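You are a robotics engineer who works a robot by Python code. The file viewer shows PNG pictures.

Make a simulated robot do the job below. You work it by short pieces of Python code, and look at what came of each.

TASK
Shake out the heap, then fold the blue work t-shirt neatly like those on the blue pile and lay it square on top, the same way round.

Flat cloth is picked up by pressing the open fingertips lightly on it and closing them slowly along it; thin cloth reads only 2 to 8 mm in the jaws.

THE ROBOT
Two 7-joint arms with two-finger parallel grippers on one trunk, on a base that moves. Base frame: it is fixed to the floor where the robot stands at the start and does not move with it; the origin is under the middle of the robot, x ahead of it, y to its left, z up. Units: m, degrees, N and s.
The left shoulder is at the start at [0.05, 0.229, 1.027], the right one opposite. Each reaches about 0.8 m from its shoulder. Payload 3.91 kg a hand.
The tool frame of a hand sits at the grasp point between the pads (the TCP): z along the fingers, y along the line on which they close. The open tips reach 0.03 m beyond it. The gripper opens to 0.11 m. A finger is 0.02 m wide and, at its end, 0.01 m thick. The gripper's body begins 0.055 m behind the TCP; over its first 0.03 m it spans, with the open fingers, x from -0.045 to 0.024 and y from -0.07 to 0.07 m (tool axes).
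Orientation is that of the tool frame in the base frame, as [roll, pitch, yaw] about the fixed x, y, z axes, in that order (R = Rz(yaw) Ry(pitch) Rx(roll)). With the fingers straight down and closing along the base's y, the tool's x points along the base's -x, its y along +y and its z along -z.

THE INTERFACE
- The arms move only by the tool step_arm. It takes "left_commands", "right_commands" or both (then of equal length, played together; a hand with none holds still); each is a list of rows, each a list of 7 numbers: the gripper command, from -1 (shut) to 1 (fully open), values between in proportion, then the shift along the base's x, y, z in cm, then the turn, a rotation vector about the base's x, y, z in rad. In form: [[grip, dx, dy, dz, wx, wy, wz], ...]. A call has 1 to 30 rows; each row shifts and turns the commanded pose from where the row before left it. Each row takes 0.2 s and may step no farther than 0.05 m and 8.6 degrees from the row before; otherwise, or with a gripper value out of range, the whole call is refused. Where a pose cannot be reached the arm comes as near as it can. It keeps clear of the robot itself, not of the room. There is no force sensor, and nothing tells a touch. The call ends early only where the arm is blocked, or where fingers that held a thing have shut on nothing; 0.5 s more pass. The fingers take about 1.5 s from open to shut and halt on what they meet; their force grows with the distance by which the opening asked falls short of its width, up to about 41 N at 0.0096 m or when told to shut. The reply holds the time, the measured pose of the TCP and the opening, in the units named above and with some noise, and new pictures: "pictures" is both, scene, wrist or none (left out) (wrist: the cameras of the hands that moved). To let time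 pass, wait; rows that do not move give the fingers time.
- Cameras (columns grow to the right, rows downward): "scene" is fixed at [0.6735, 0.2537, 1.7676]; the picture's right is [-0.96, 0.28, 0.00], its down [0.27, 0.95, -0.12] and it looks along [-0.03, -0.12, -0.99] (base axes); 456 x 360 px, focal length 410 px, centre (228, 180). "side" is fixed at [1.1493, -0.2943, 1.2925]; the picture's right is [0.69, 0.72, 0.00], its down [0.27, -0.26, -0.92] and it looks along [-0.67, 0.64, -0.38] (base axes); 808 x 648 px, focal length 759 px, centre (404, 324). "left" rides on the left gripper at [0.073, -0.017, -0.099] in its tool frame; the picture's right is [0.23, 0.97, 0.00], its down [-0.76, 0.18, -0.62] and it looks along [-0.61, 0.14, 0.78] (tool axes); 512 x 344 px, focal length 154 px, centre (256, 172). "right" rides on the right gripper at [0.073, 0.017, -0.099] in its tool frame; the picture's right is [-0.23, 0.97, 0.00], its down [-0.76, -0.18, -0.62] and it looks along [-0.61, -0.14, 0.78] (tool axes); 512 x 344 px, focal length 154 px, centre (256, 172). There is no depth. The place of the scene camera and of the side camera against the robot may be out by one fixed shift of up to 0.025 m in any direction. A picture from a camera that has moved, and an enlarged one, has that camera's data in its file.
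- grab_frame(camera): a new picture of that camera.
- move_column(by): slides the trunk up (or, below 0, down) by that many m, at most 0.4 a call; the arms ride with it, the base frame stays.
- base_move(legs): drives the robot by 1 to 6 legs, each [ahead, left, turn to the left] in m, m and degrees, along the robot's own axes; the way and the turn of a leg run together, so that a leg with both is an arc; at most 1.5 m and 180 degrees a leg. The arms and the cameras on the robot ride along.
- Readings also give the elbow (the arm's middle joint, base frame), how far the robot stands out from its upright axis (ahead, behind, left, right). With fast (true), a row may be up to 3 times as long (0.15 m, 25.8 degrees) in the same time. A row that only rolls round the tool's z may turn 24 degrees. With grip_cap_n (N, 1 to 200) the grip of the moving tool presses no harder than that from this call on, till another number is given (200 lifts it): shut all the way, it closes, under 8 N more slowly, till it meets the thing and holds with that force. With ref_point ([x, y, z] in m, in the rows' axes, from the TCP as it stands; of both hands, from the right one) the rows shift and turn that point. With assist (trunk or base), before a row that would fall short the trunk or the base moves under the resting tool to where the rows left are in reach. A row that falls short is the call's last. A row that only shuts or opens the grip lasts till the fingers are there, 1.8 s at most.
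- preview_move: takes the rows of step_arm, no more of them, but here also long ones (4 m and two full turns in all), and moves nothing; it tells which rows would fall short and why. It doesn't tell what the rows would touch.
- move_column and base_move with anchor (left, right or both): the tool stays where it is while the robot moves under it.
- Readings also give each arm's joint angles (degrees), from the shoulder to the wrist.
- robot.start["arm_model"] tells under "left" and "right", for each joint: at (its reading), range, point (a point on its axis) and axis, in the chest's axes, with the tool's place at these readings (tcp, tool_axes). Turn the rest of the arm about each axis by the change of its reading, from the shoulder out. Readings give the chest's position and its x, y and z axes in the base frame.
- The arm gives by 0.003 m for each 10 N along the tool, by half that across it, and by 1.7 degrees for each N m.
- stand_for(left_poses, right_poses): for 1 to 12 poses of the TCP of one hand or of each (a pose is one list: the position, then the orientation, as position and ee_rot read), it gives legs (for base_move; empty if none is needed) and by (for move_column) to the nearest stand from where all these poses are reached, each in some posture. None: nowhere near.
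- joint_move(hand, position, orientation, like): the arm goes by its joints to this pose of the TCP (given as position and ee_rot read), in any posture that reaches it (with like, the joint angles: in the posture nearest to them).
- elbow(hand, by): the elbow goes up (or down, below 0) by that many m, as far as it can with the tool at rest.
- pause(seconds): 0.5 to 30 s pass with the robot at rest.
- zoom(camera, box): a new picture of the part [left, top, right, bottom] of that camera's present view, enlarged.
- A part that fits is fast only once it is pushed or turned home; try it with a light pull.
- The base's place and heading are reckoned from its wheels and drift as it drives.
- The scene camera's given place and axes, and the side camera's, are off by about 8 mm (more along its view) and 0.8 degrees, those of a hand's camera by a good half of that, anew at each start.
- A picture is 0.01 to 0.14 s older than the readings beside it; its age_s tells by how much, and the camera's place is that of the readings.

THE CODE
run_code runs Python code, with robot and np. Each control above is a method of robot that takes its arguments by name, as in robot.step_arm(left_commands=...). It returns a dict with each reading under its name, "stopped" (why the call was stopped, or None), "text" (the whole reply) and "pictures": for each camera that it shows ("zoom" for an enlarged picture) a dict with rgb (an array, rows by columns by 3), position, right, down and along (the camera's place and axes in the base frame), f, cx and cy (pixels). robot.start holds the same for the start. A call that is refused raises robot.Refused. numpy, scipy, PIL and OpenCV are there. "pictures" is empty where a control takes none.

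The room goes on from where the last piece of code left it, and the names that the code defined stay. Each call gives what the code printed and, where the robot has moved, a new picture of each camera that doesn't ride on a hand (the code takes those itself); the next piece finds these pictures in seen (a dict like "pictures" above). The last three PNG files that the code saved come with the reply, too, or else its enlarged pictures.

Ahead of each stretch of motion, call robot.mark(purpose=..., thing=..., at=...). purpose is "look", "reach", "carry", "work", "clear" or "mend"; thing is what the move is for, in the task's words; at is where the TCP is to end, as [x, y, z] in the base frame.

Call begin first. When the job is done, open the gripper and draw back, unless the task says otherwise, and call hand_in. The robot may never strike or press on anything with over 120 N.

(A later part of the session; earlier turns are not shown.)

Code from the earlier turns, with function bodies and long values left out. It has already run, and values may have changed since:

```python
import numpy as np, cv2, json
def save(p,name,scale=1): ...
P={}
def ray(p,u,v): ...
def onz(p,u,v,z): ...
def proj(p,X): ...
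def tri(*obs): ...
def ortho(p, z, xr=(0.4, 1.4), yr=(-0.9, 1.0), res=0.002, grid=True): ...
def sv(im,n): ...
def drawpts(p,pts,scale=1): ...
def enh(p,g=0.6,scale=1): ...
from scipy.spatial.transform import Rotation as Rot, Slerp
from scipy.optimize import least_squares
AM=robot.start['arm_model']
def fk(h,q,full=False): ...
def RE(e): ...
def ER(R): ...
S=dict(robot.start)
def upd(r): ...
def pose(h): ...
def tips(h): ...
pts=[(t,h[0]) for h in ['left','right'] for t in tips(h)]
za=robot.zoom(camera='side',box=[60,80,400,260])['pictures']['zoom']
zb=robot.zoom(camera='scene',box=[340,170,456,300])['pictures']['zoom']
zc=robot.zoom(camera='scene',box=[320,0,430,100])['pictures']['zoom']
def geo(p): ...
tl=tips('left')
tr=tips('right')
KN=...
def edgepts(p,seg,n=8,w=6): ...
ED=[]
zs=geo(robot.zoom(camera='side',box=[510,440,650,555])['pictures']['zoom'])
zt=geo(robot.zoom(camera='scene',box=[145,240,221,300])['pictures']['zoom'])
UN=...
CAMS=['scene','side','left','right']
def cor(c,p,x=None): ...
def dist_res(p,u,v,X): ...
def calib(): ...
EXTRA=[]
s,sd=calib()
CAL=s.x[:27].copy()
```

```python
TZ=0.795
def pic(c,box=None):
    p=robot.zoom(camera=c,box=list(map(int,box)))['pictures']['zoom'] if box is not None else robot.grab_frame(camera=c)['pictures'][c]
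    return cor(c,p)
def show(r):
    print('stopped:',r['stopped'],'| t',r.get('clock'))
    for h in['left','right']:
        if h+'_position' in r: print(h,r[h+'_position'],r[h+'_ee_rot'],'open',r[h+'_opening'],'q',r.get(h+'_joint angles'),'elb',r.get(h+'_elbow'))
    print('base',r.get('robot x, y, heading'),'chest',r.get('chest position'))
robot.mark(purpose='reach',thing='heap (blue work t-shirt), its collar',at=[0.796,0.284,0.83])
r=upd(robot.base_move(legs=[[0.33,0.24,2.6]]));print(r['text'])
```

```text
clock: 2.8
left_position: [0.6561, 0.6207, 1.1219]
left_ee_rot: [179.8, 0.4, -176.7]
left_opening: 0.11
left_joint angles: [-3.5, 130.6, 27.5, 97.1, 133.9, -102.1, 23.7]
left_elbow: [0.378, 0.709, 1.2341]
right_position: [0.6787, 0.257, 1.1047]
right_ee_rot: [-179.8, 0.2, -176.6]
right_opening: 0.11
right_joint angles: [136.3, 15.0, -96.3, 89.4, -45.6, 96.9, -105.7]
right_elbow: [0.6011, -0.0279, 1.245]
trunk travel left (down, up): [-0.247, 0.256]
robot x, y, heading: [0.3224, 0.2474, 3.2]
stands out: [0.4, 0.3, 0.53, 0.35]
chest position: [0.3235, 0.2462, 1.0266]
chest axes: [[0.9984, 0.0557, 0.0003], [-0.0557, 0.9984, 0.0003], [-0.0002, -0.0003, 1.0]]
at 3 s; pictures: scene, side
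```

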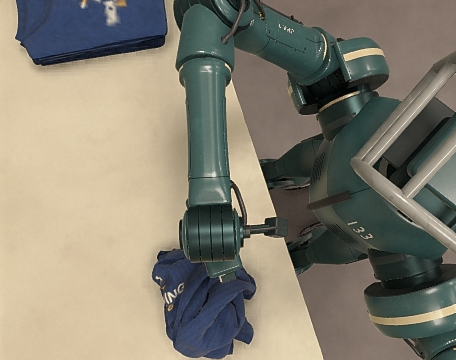

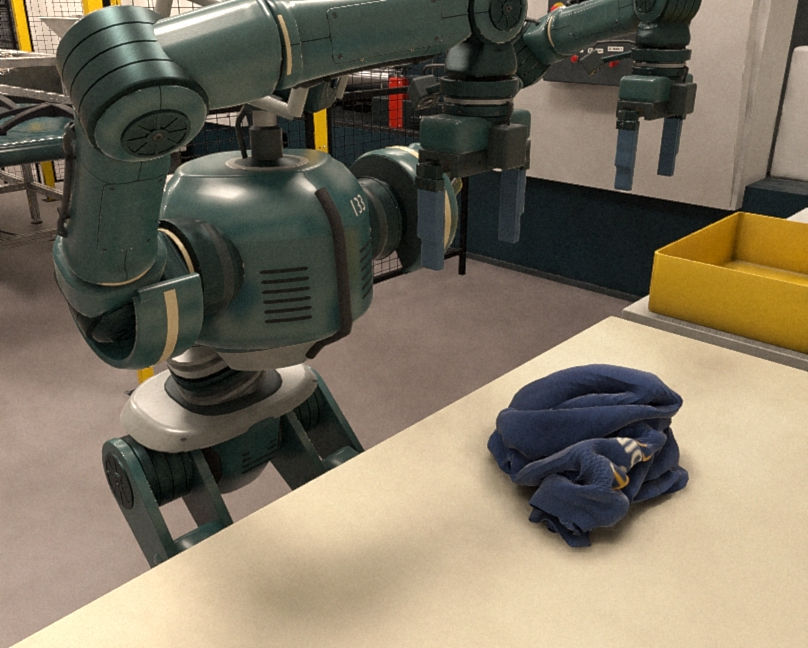

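```python
def tipcorners(h):
    p,R=pose(h);o=S[h+'_opening']
    return [p+R@np.array([x,s*(o/2+t),0.03]) for s in (-1,1) for x in(-0.008,0.008) for t in (0,0.009)]
pts=[(t,h[0]) for h in ['left','right'] for t in tips(h)]+[(t,'') for h in ['left','right'] for t in tipcorners(h)]
za=pic('side',[400,100,700,300]);sv(drawpts(za,pts,1.5),'a.png')
pr=pic('right');pl=pic('left')
cp=[(X,str(i)) for i,X in enumerate(s.x[30:].reshape(-1,3))]
sv(drawpts(pr,pts+cp,2.5),'b.png');sv(drawpts(pl,pts+cp,2.5),'c.png')
```

```text
at 3 s; pictures: a.png, b.png, c.png
```

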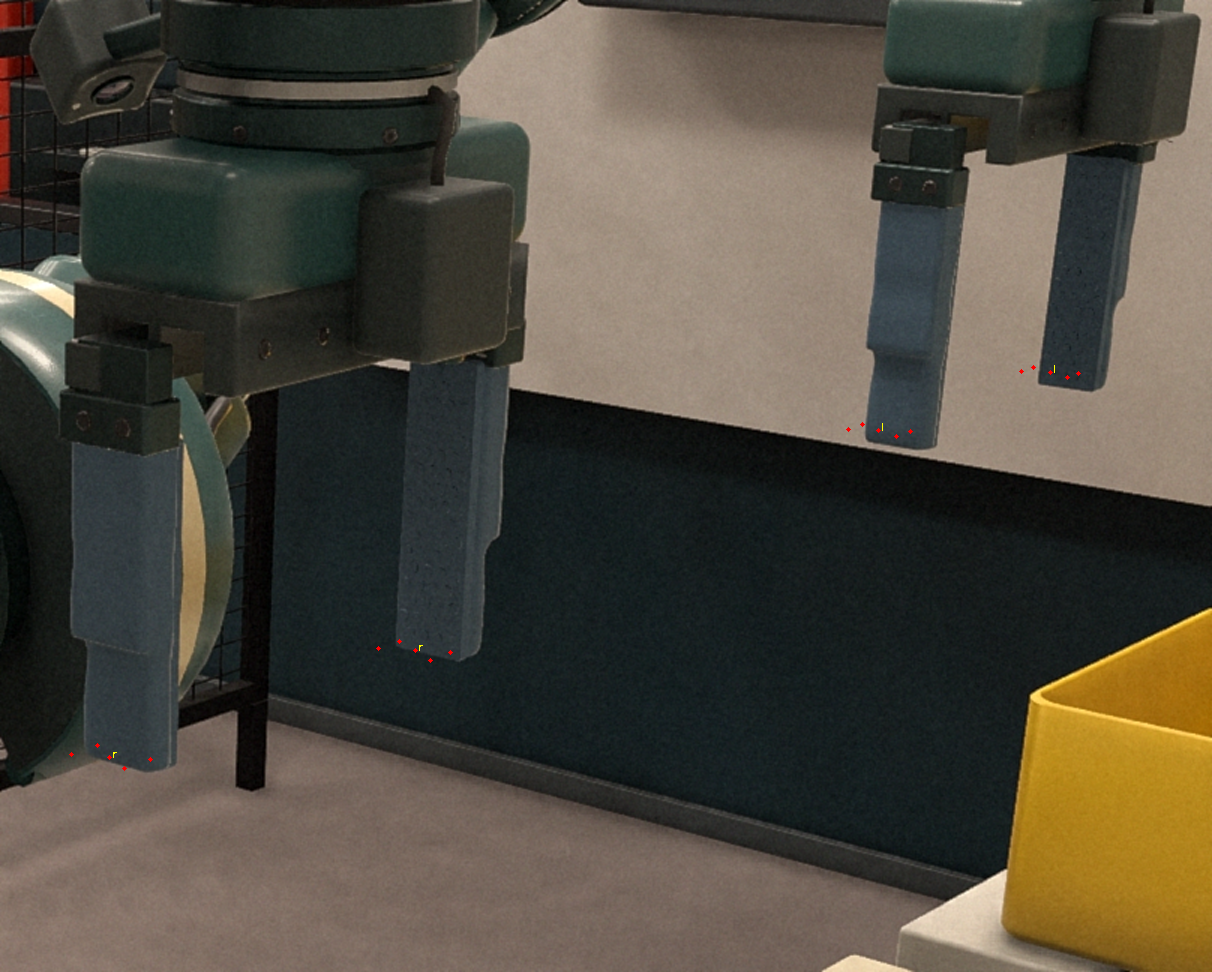

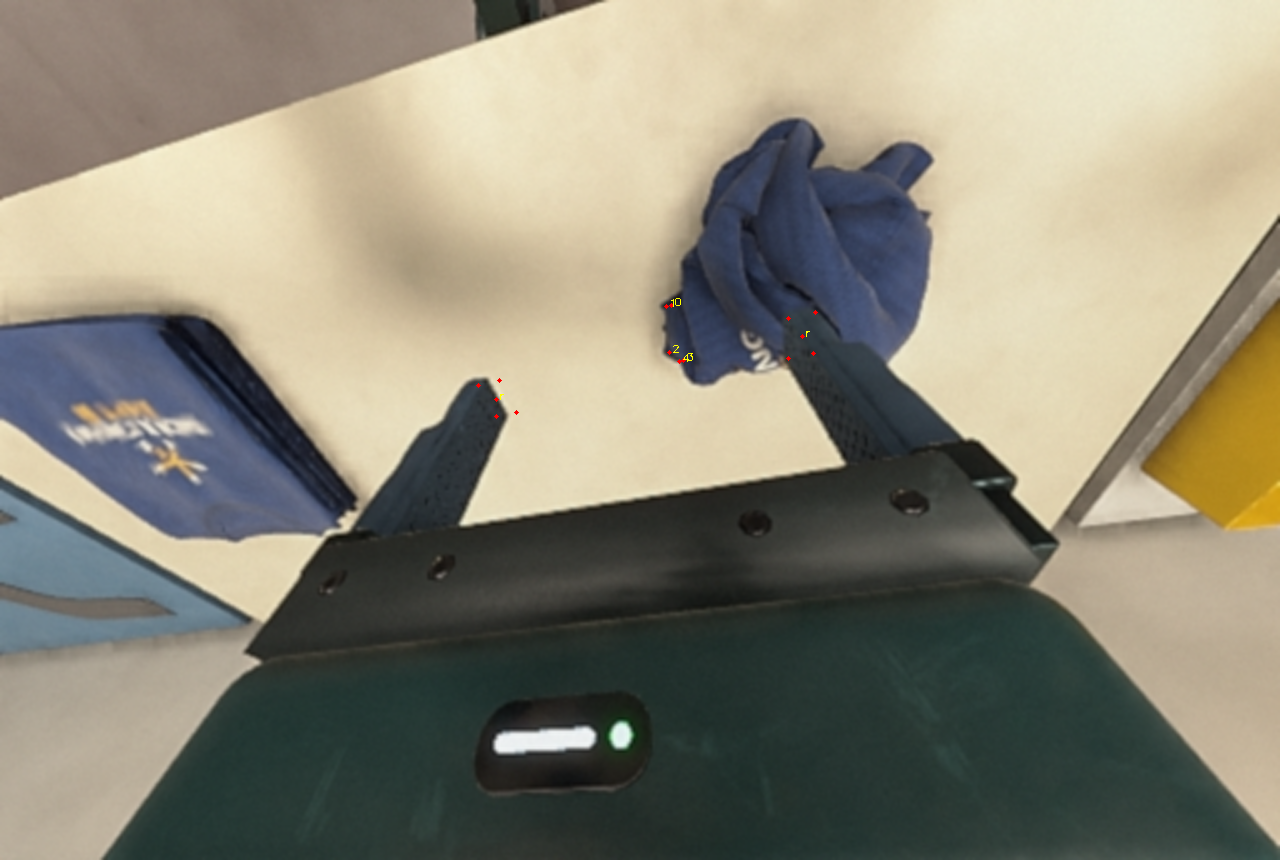

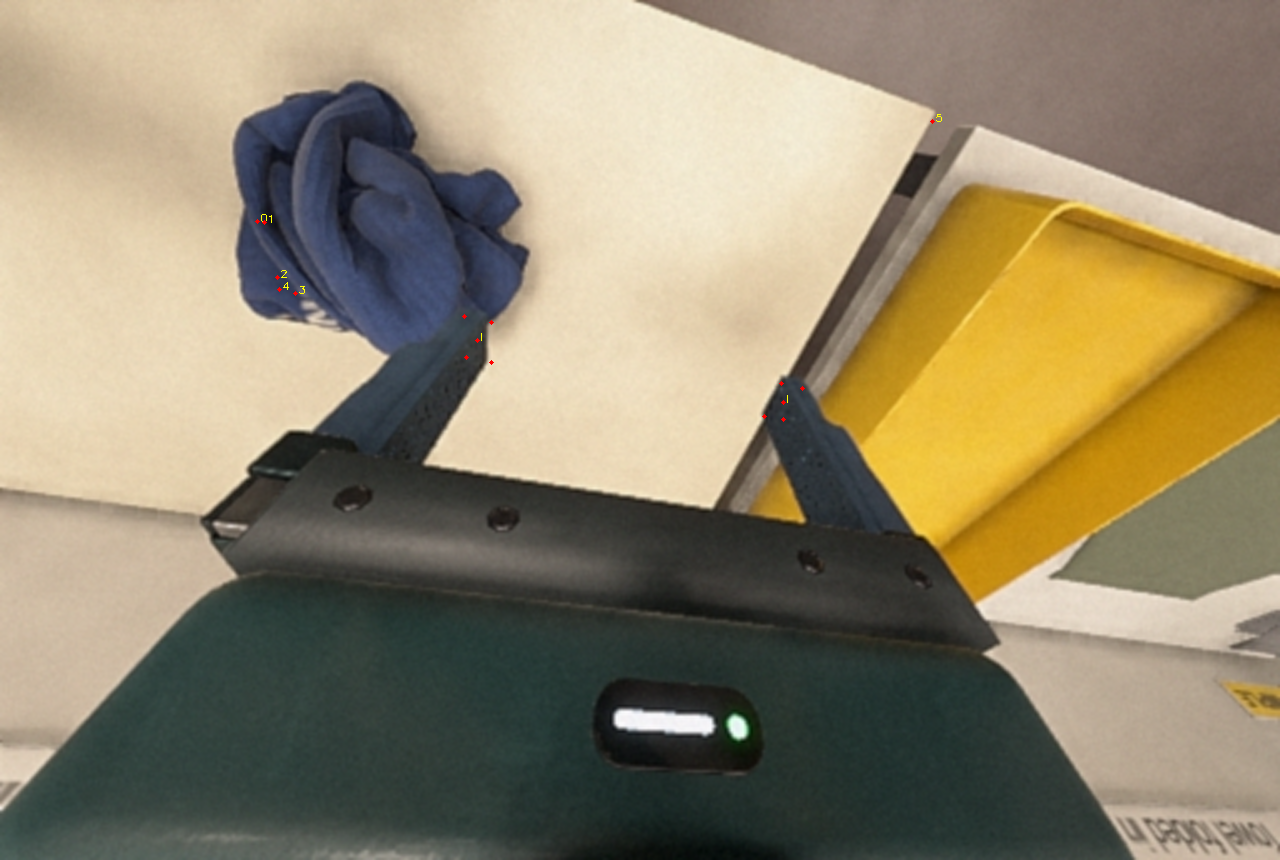

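```python
zp=pic('right',[0,110,160,230]);ZP0=zp
sv(enh(zp,0.9,2.5),'a.png')
zq=pic('scene',[0,0,180,80]);ZQ0=zq
sv(enh(zq,0.9,2.5),'b.png')
sv(ortho(zp,0.84,xr=(0.55,1.15),yr=(-0.7,-0.1),res=0.0008),'c.png')
```

```text
at 3 s; pictures: a.png, b.png, c.png
```

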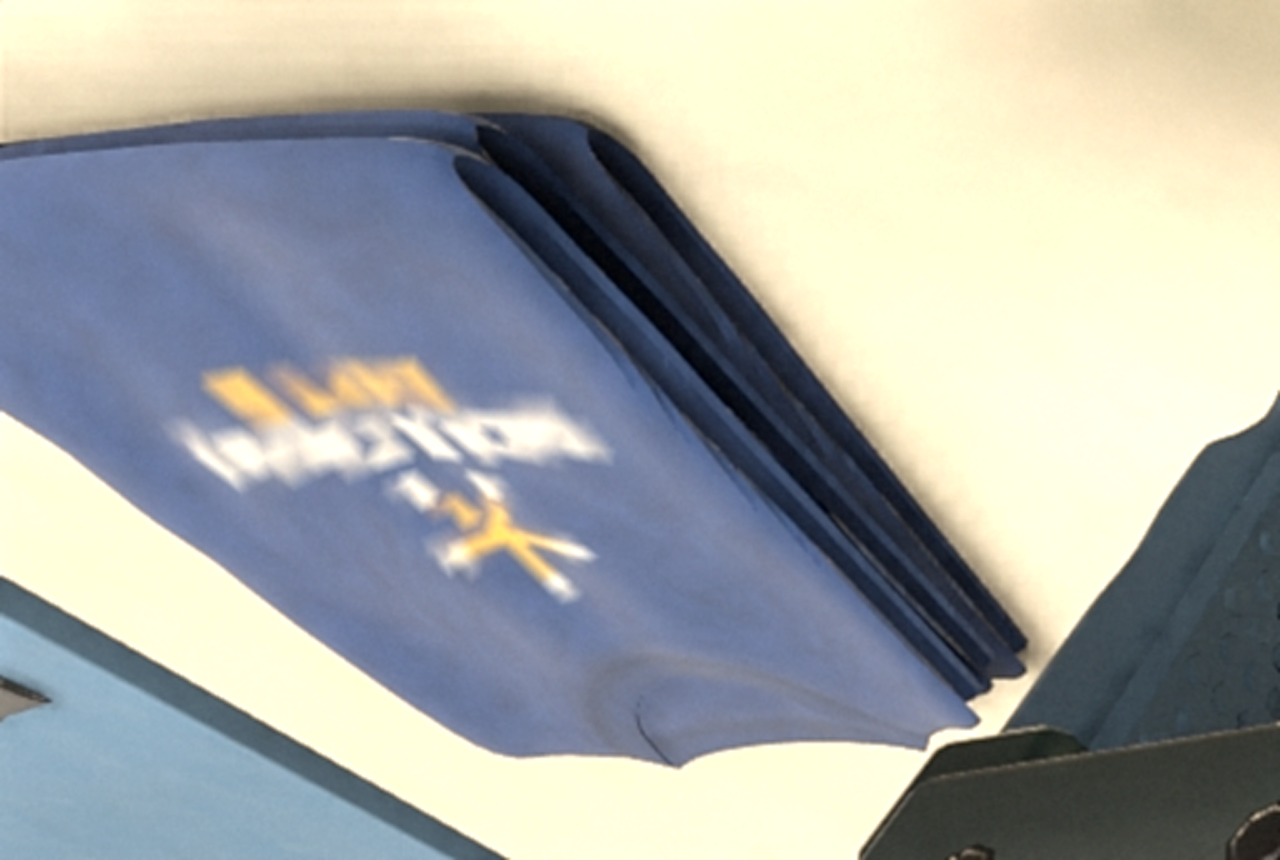

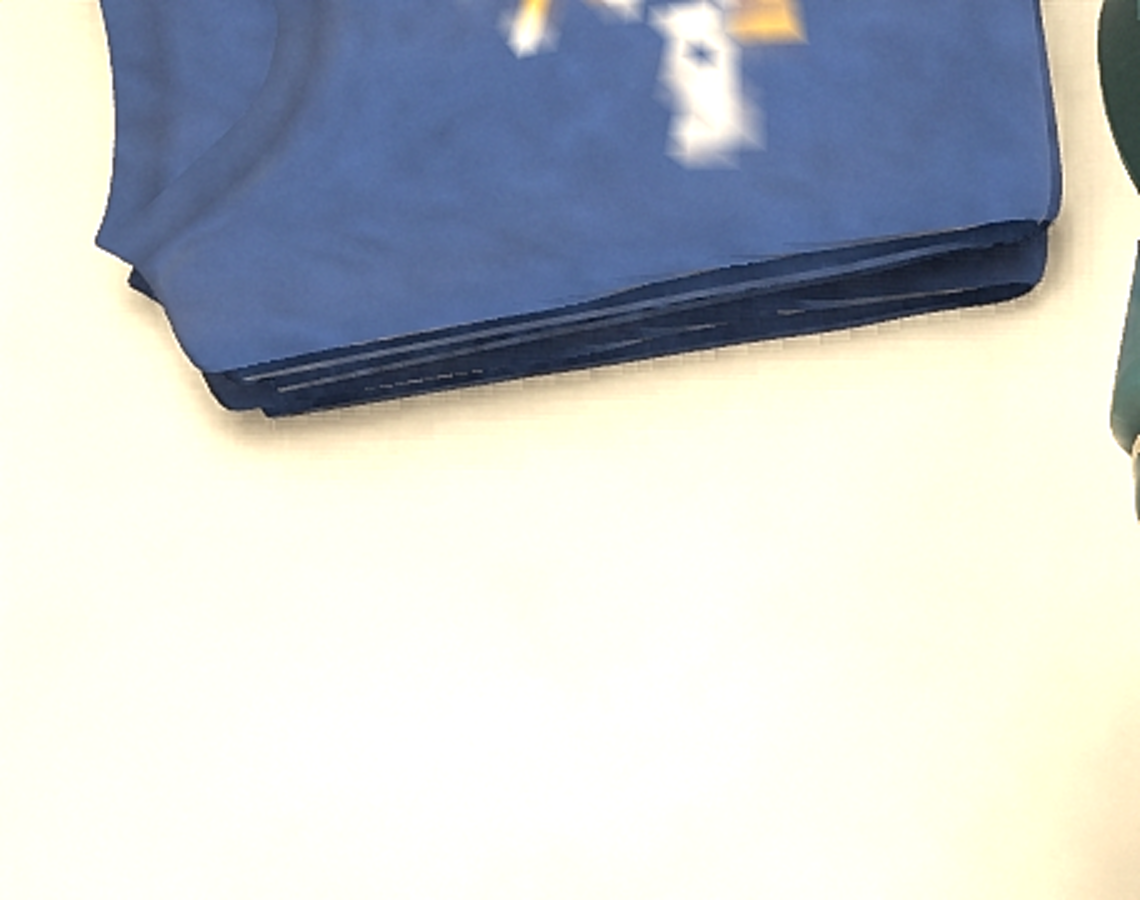

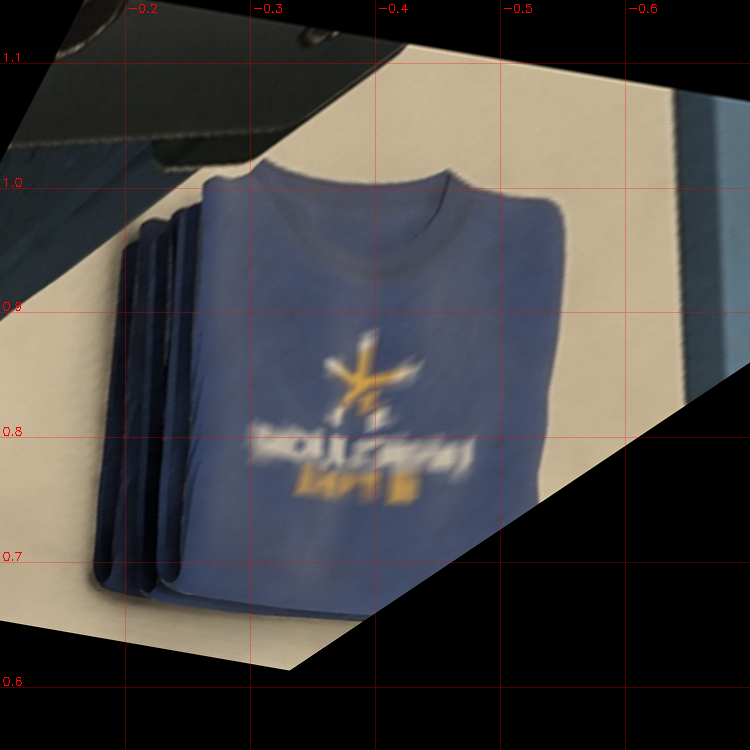

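```python
from scipy.interpolate import PchipInterpolator, CubicSpline
R0=np.diag([-1.,1,-1])
def Rz(a): return Rot.from_euler('z',a,degrees=True).as_matrix()
def Rd(yaw=0,tilt=0,tdir=0):
    # fingers down, turned by yaw, then leaned so that they point toward the azimuth tdir
    ax=np.array([np.sin(np.radians(tdir)),-np.cos(np.radians(tdir)),0])
    return Rot.from_rotvec(ax*np.radians(tilt)).as_matrix()@Rz(yaw)@R0
def G(o): return float(np.clip(o/0.11*2-1,-1,1))
GR={'left':1.0,'right':1.0}
def dense(h,wps,start=None,M=40):
    p0,Ra=start if start is not None else pose(h)
    ps=[p0];Rs=[Ra];gs=[GR[h]]
    for w in wps:
        ps.append(np.array(w[0],float) if w[0] is not None else ps[-1]);Rs.append(w[1] if len(w)>1 and w[1] is not None else Rs[-1]);gs.append(w[2] if len(w)>2 and w[2] is not None else gs[-1])
    return np.array(ps),Rot.from_matrix(np.array(Rs)),np.array(gs)
def plan(L=None,R=None,v=0.04,w=7.5,n=None,ease=True,start=None):
    D={h:dense(h,W,None if start is None else start.get(h)) for h,W in(('left',L),('right',R)) if W is not None}
    K=len(next(iter(D.values()))[0])
    seg=np.full(K-1,1e-3)
    for ps,Rs,gs in D.values():
        seg=np.maximum(seg,np.linalg.norm(np.diff(ps,axis=0),axis=1)/v)
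        seg=np.maximum(seg,np.degrees((Rs[1:]*Rs[:-1].inv()).magnitude())/w)
    t=np.r_[0,np.cumsum(seg)]
    N=n or max(1,int(np.ceil(t[-1]+(1 if ease and t[-1]>2 else 0))))
    while True:
        sp=np.ones(N)
        if ease and N>3: sp[0]=sp[-1]=0.5
        tt=np.r_[0,np.cumsum(sp)]/sp.sum()*t[-1];tt[-1]=t[-1]
        out={};ok=True
        for h,(ps,Rs,gs) in D.items():
            pp=PchipInterpolator(t,ps)(tt) if K>2 else np.array([np.interp(tt,t,ps[:,i]) for i in range(3)]).T
            RR=Slerp(t,Rs)(tt);gg=np.interp(tt,t,gs)
            dp=np.diff(pp,axis=0);dr=(RR[1:]*RR[:-1].inv()).as_rotvec()
            if np.linalg.norm(dp,axis=1).max()>0.0495 or np.degrees(np.linalg.norm(dr,axis=1)).max()>8.5: ok=False
            out[h]=np.c_[np.clip(gg[1:],-1,1),dp*100,dr].round(5).tolist()
        if ok: return out
        N+=1
def prev(rows):
    r=robot.preview_move(**{h+'_commands':x for h,x in rows.items()});print(r['text']);return r
def run(rows,quiet=False,**kw):
    N=len(next(iter(rows.values())))
    for i in range(0,N,30):
        r=upd(robot.step_arm(**{h+'_commands':x[i:i+30] for h,x in rows.items()},**kw))
        for h,x in rows.items(): GR[h]=x[min(i+30,N)-1][0]
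        if r['stopped']: print(r['text']);break
    if not quiet: show(r)
    return r
def go(L=None,R=None,v=0.04,w=7.5,n=None,ease=True,**kw): return run(plan(L,R,v,w,n,ease),**kw)
rows=plan(R=[([0.78,0.28,0.98],Rd(-70)),([0.797,0.286,0.90],Rd(-90),G(0.104))])
print(len(rows['right']));prev(rows)
r=run(rows)
pr=pic('right');sv(drawpts(pr,[(t,'') for t in tips('right')]+cp,2.5),'a.png')
za=pic('side',[460,380,700,580]);sv(drawpts(za,[(t,'') for t in tips('right')]+cp,1.3),'b.png')
```

```text
14
every row is in reach
stopped: None | t 6.0
left [0.6568, 0.6215, 1.1214] [179.8, 0.4, -176.7] open 0.11 q [-3.5, 130.7, 27.6, 97.0, 133.9, -102.1, 23.7] elb [0.3791, 0.7088, 1.233]
right [0.7974, 0.2872, 0.8995] [-180.0, 0.0, 90.1] open 0.1038 q [123.9, 1.3, -126.1, 79.9, -47.0, 68.0, -28.4] elb [0.65, 0.0449, 1.189]
base [0.3228, 0.2477, 3.2] chest [0.3242, 0.2467, 1.026]
at 6 s; pictures: scene, side, a.png, b.png
```

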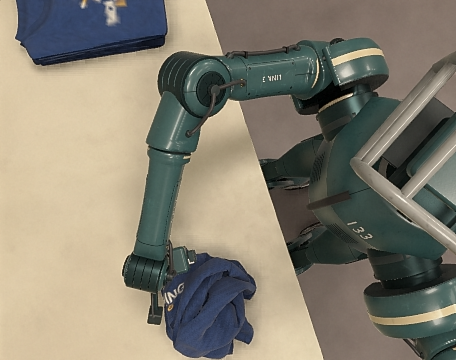

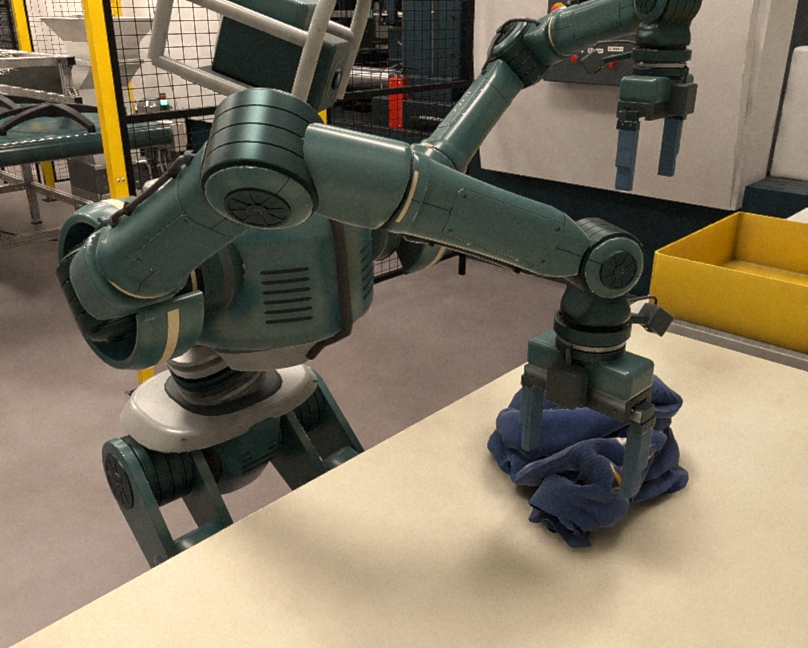

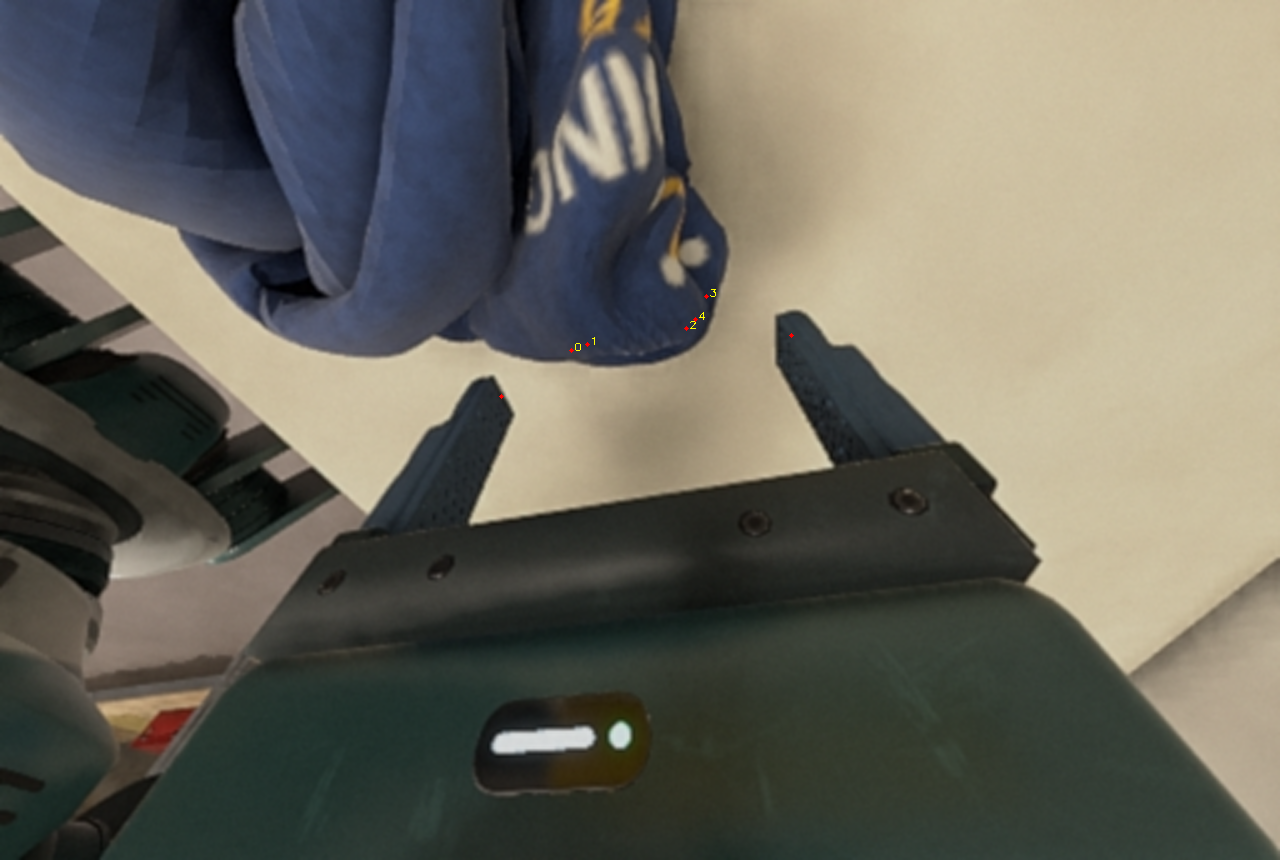

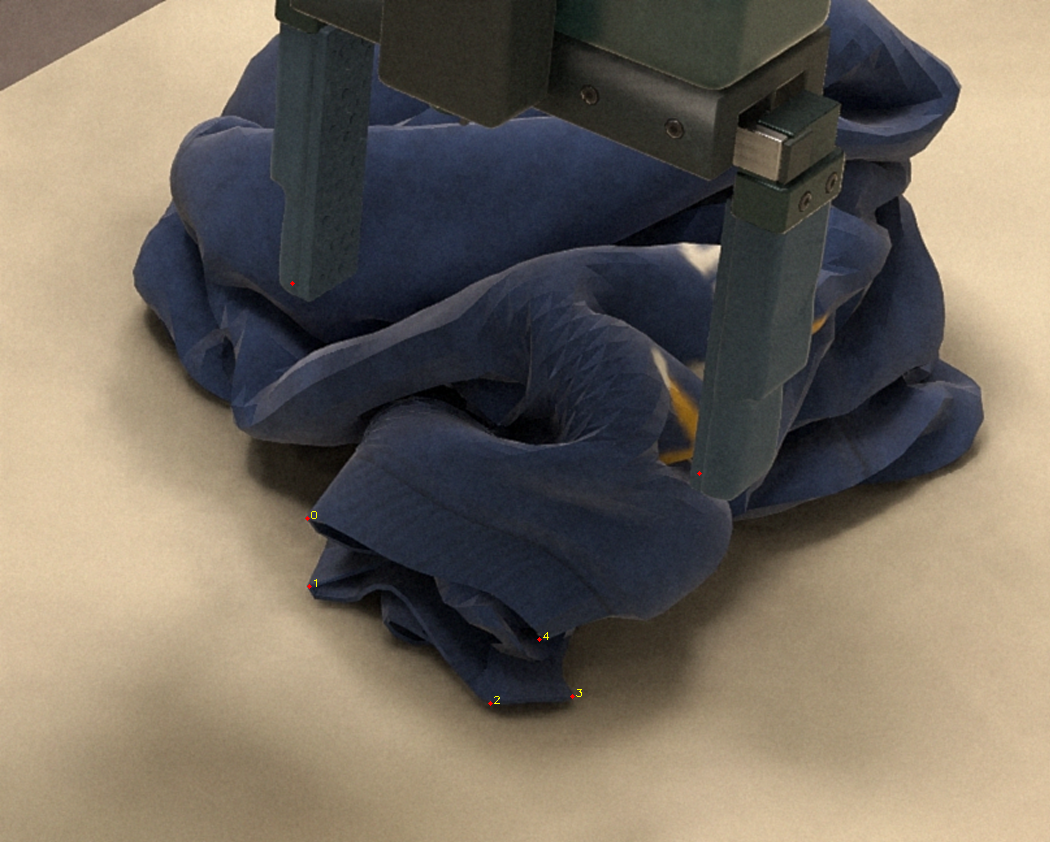

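```python
r=go(R=[([0.792,0.283,0.827],Rd(-90))],v=0.025)
za=pic('side',[460,420,700,600]);sv(drawpts(za,[(t,'') for t in tips('right')],1.3),'a.png')
r=run({'right':[[-1,0,0,0,0,0,0]]})
za=pic('side',[460,420,700,600]);sv(drawpts(za,[(t,'') for t in tips('right')],1.3),'b.png')
```

```text
stopped: None | t 7.3
left [0.6566, 0.6215, 1.1212] [179.8, 0.4, -176.7] open 0.11 q [-3.5, 130.6, 27.5, 97.1, 133.9, -102.0, 23.7] elb [0.379, 0.7088, 1.234]
right [0.7917, 0.2826, 0.8277] [-179.9, -0.1, 89.8] open 0.1038 q [116.9, 1.3, -128.7, 83.3, -53.8, 60.4, -24.0] elb [0.6681, 0.045, 1.1548]
base [0.3228, 0.2477, 3.2] chest [0.324, 0.2468, 1.0264]
stopped: None | t 9.8
left [0.6567, 0.6214, 1.1215] [179.8, 0.4, -176.7] open 0.11 q [-3.5, 130.6, 27.5, 97.1, 133.9, -102.1, 23.7] elb [0.379, 0.7088, 1.234]
right [0.7923, 0.2822, 0.8279] [-179.9, -0.2, 89.9] open 0.0084 q [116.8, 1.4, -128.6, 83.3, -53.8, 60.4, -24.2] elb [0.6681, 0.045, 1.1548]
base [0.3228, 0.2477, 3.2] chest [0.3241, 0.2467, 1.0264]
at 10 s; pictures: scene, side, a.png, b.png
```

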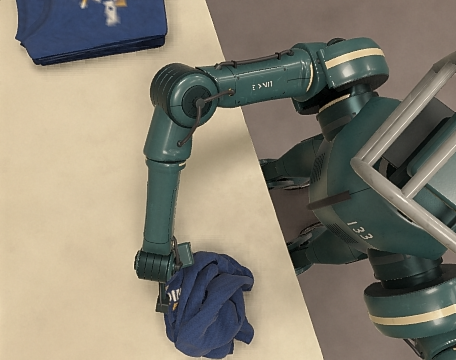

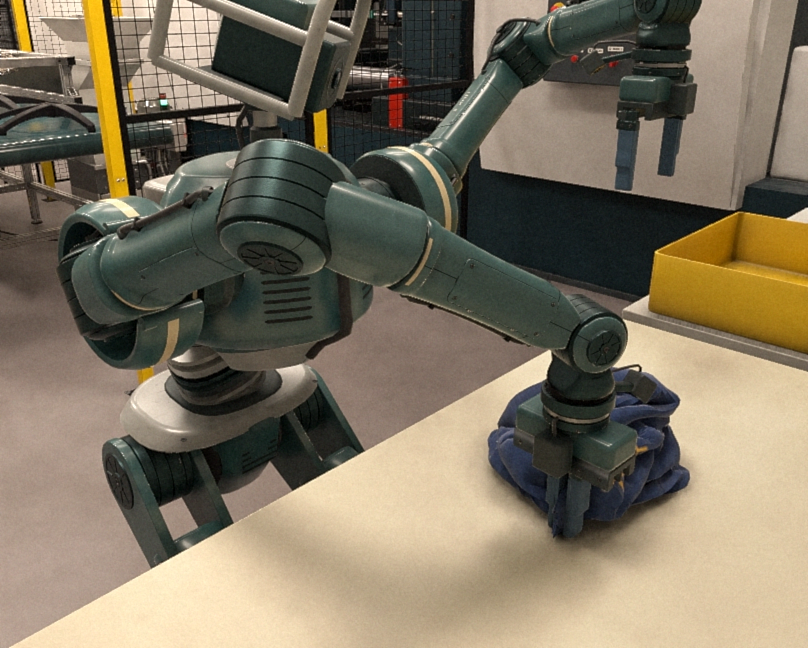

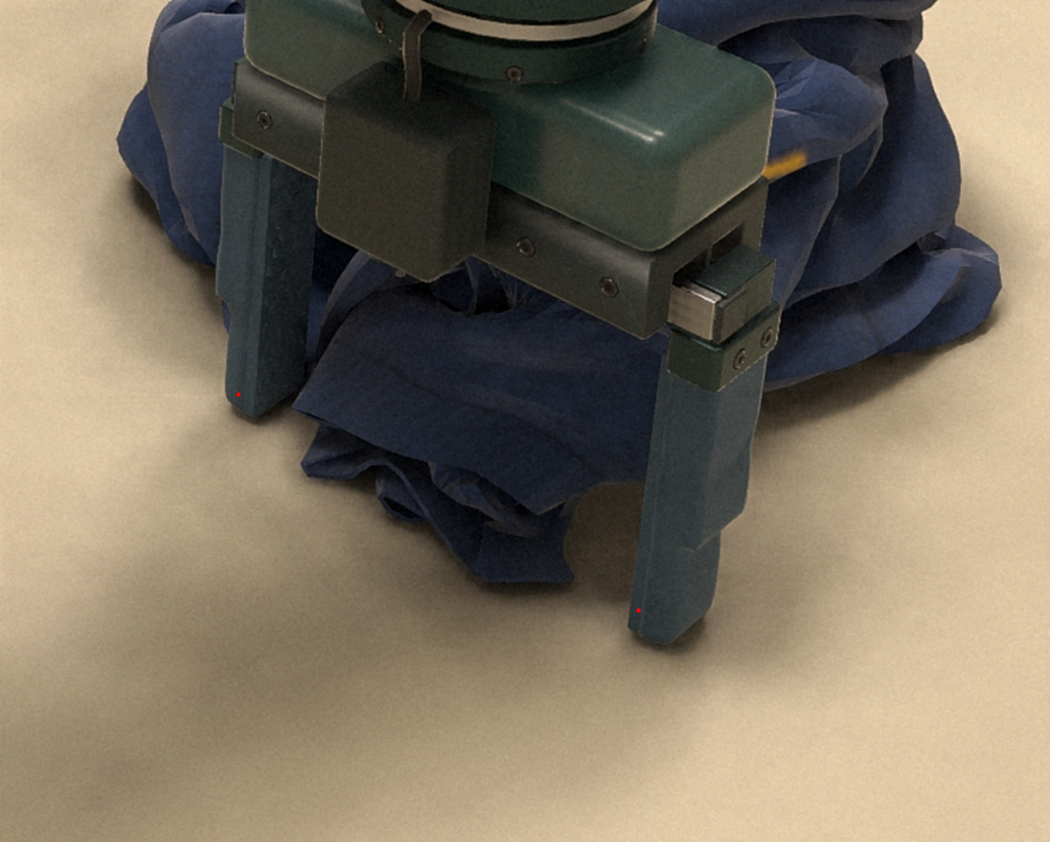

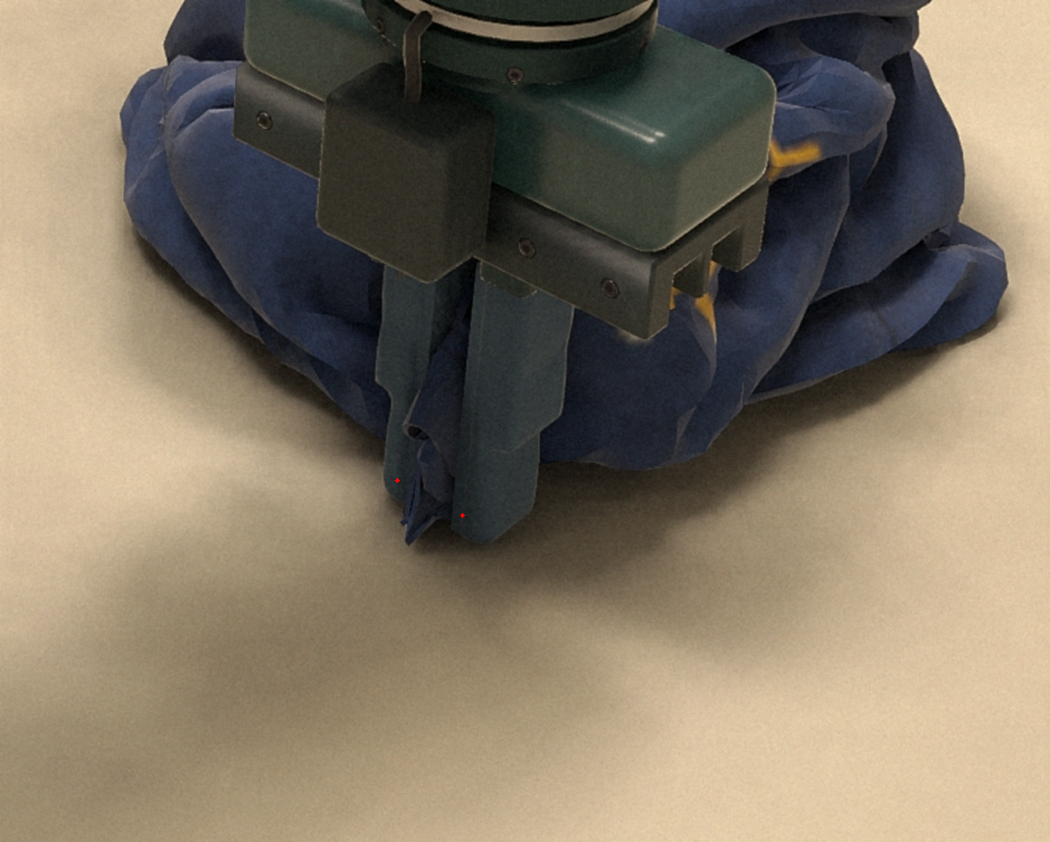

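```python
robot.mark(purpose='work',thing='heap: lift it by the collar and shake it out',at=[0.86,0.22,1.56])
r=upd(robot.move_column(by=0.2));show(r)
rows=plan(R=[([0.82,0.27,1.25],Rd(-45,35,30)),([0.86,0.22,1.56],Rd(15,80,15))],v=0.045,w=8)
print(len(rows['right']));p=prev(rows)
if 'every row' in p['text']:
    r=run(rows)
```

```text
stopped: None | t 12.8
left [0.657, 0.6217, 1.3207] [179.8, 0.4, -176.7] open 0.11 q [-3.5, 130.4, 27.5, 97.3, 133.7, -101.9, 23.8] elb [0.3793, 0.7091, 1.434]
right [0.7918, 0.2824, 1.0264] [-179.9, 0.0, 89.9] open 0.0084 q [116.7, 1.2, -128.8, 83.3, -53.8, 60.2, -24.1] elb [0.669, 0.046, 1.3548]
base [0.3228, 0.2478, 3.2] chest [0.3244, 0.247, 1.2273]
18
every row is in reach
stopped: None | t 17.1
left [0.6568, 0.6216, 1.3216] [179.8, 0.4, -176.7] open 0.11 q [-3.5, 130.6, 27.6, 97.0, 133.9, -102.1, 23.7] elb [0.379, 0.7092, 1.4329]
right [0.8601, 0.2202, 1.5608] [-179.8, 80.1, -165.1] open 0.0077 q [153.6, 21.2, -109.7, 79.8, -95.8, 52.7, -121.1] elb [0.53, -0.066, 1.488]
base [0.3228, 0.2477, 3.2] chest [0.3242, 0.2469, 1.2261]
at 17 s; pictures: scene, side
```

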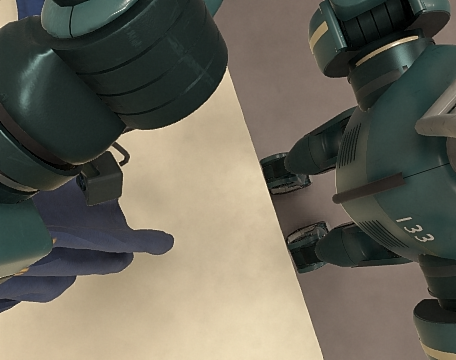

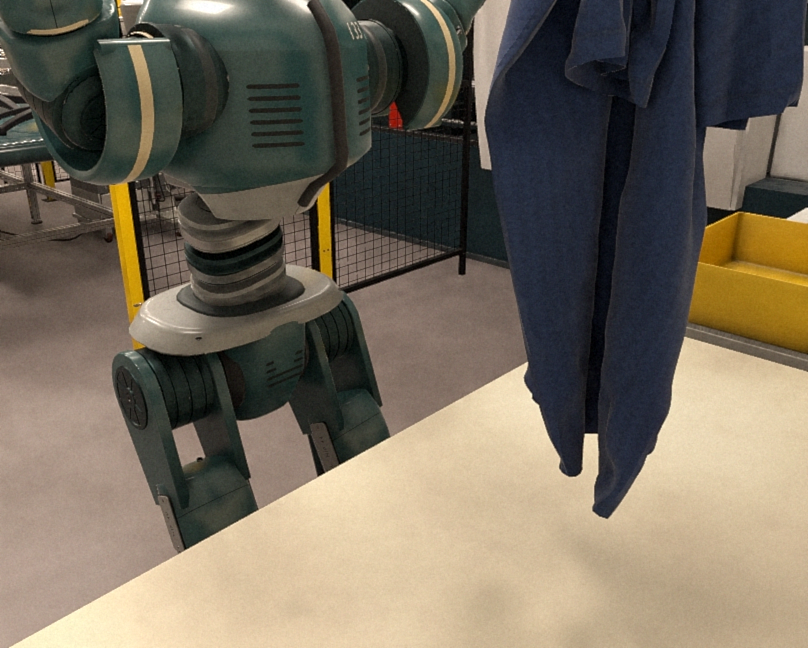

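```python
robot.mark(purpose='work',thing='heap: shake it out',at=[0.86,0.22,1.56])
sh=[]
for k in range(3):
    sh+=[[-1,0,2,-9,0,0,0],[-1,0,0,0,0,0,0],[-1,0,-2,9,0,0,0],[-1,0,0,0,0,0,0]]
r=run({'right':sh},fast=True)
r=upd(robot.pause(seconds=1.0))
pl=pic('left');save(pl,'a.png',2);pr=pic('right');save(pr,'b.png',2)
za=pic('side',[460,0,808,280]);sv(enh(za,0.8,1.3),'c.png')
```

```text
stopped: None | t 20.0
left [0.657, 0.6216, 1.3216] [179.8, 0.4, -176.7] open 0.11 q [-3.5, 130.5, 27.6, 97.2, 133.8, -102.0, 23.8] elb [0.379, 0.7091, 1.434]
right [0.8604, 0.2203, 1.5603] [-178.5, 79.8, -163.6] open 0.0077 q [152.0, 21.8, -107.4, 80.0, -97.1, 54.0, -121.8] elb [0.5361, -0.0678, 1.485]
base [0.3229, 0.2478, 3.2] chest [0.3244, 0.2467, 1.2269]
at 22 s; pictures: scene, side, a.png, b.png, c.png
```

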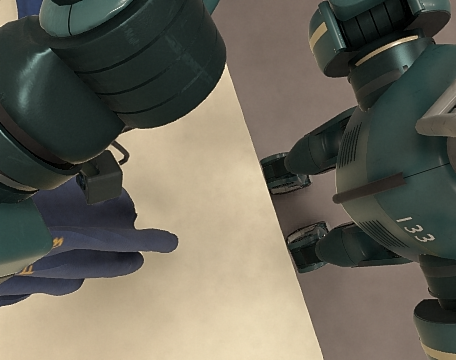

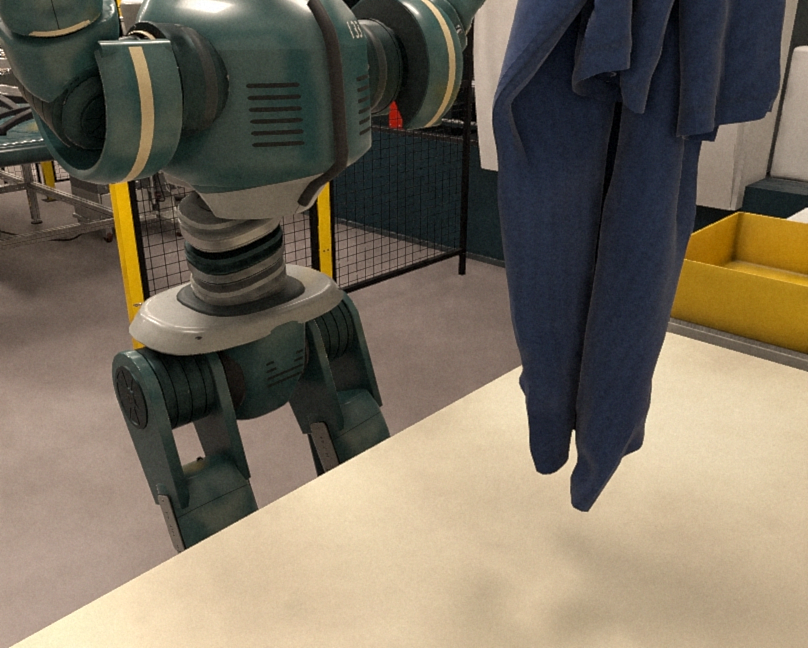

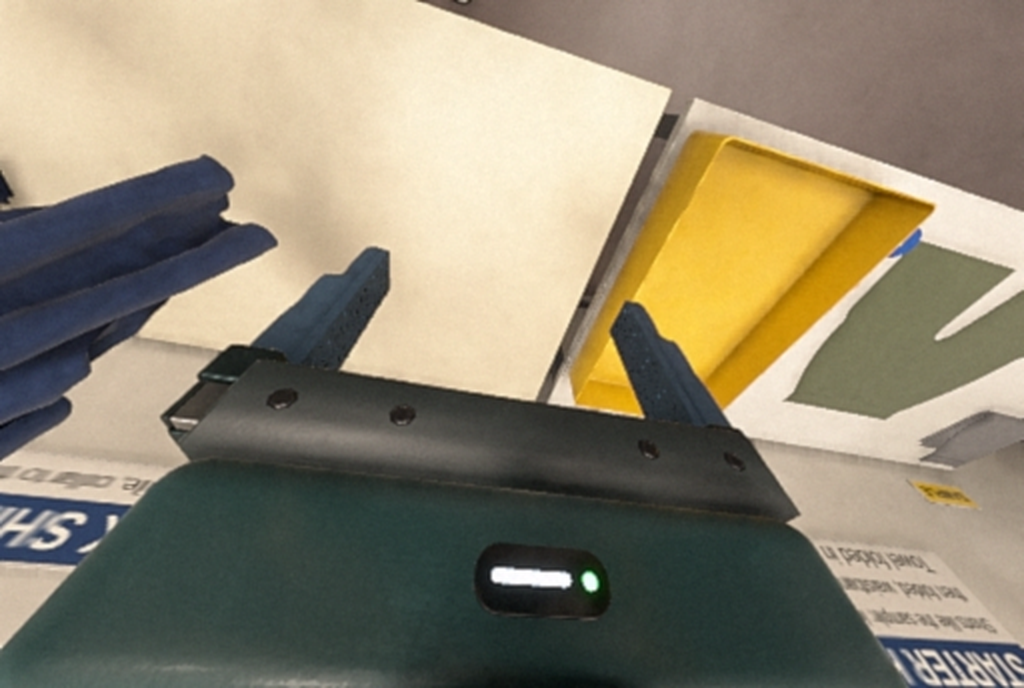

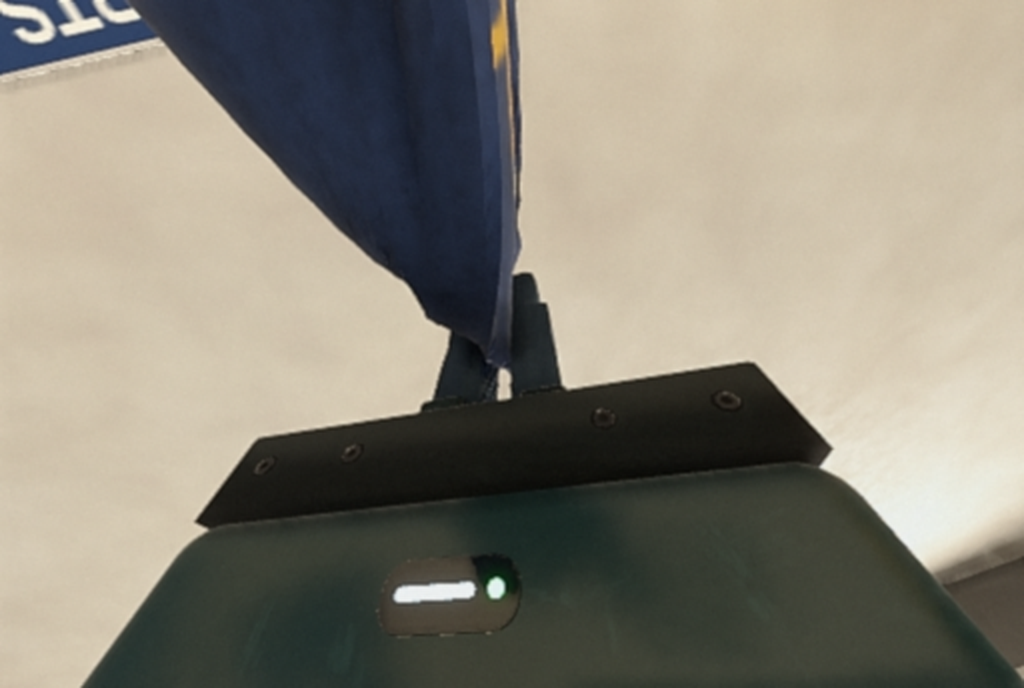

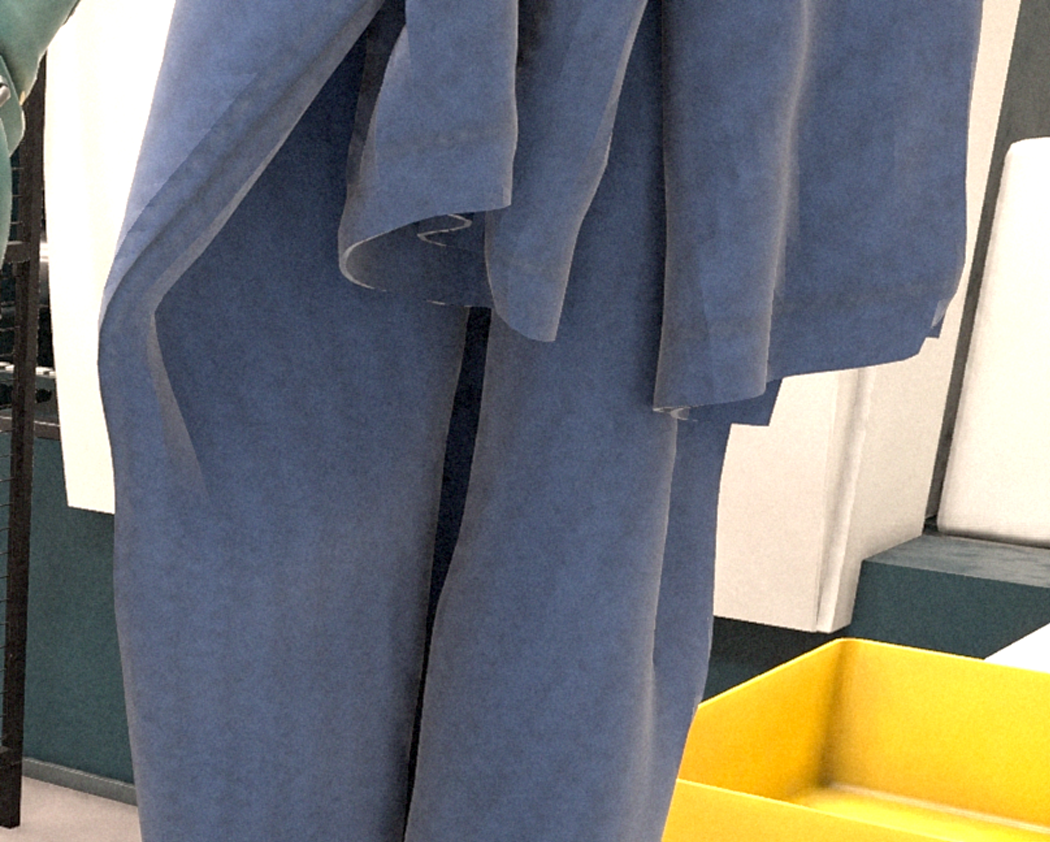

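```python
za=pic('left',[0,200,110,300]);sv(np.rot90(za['rgb'].astype(np.uint8),2).copy(),'a.png')
za=pic('left',[400,230,512,344]);sv(np.rot90(za['rgb'].astype(np.uint8),2).copy(),'b.png')
za=pic('scene',[0,170,200,330]);sv(enh(za,0.8,2),'c.png')
rows=plan(R=[([1.04,0.22,1.52],Rd(15,80,15)),([1.05,0.22,1.38],Rd(12,70,12)),([0.91,0.22,1.10],Rd(8,45,8)),([0.66,0.22,0.86],Rd(3,20,3))],v=0.045)
print(len(rows['right']));p=prev(rows)
```

```text
29
every row is in reach
at 24 s; pictures: scene, side, a.png, b.png, c.png
```

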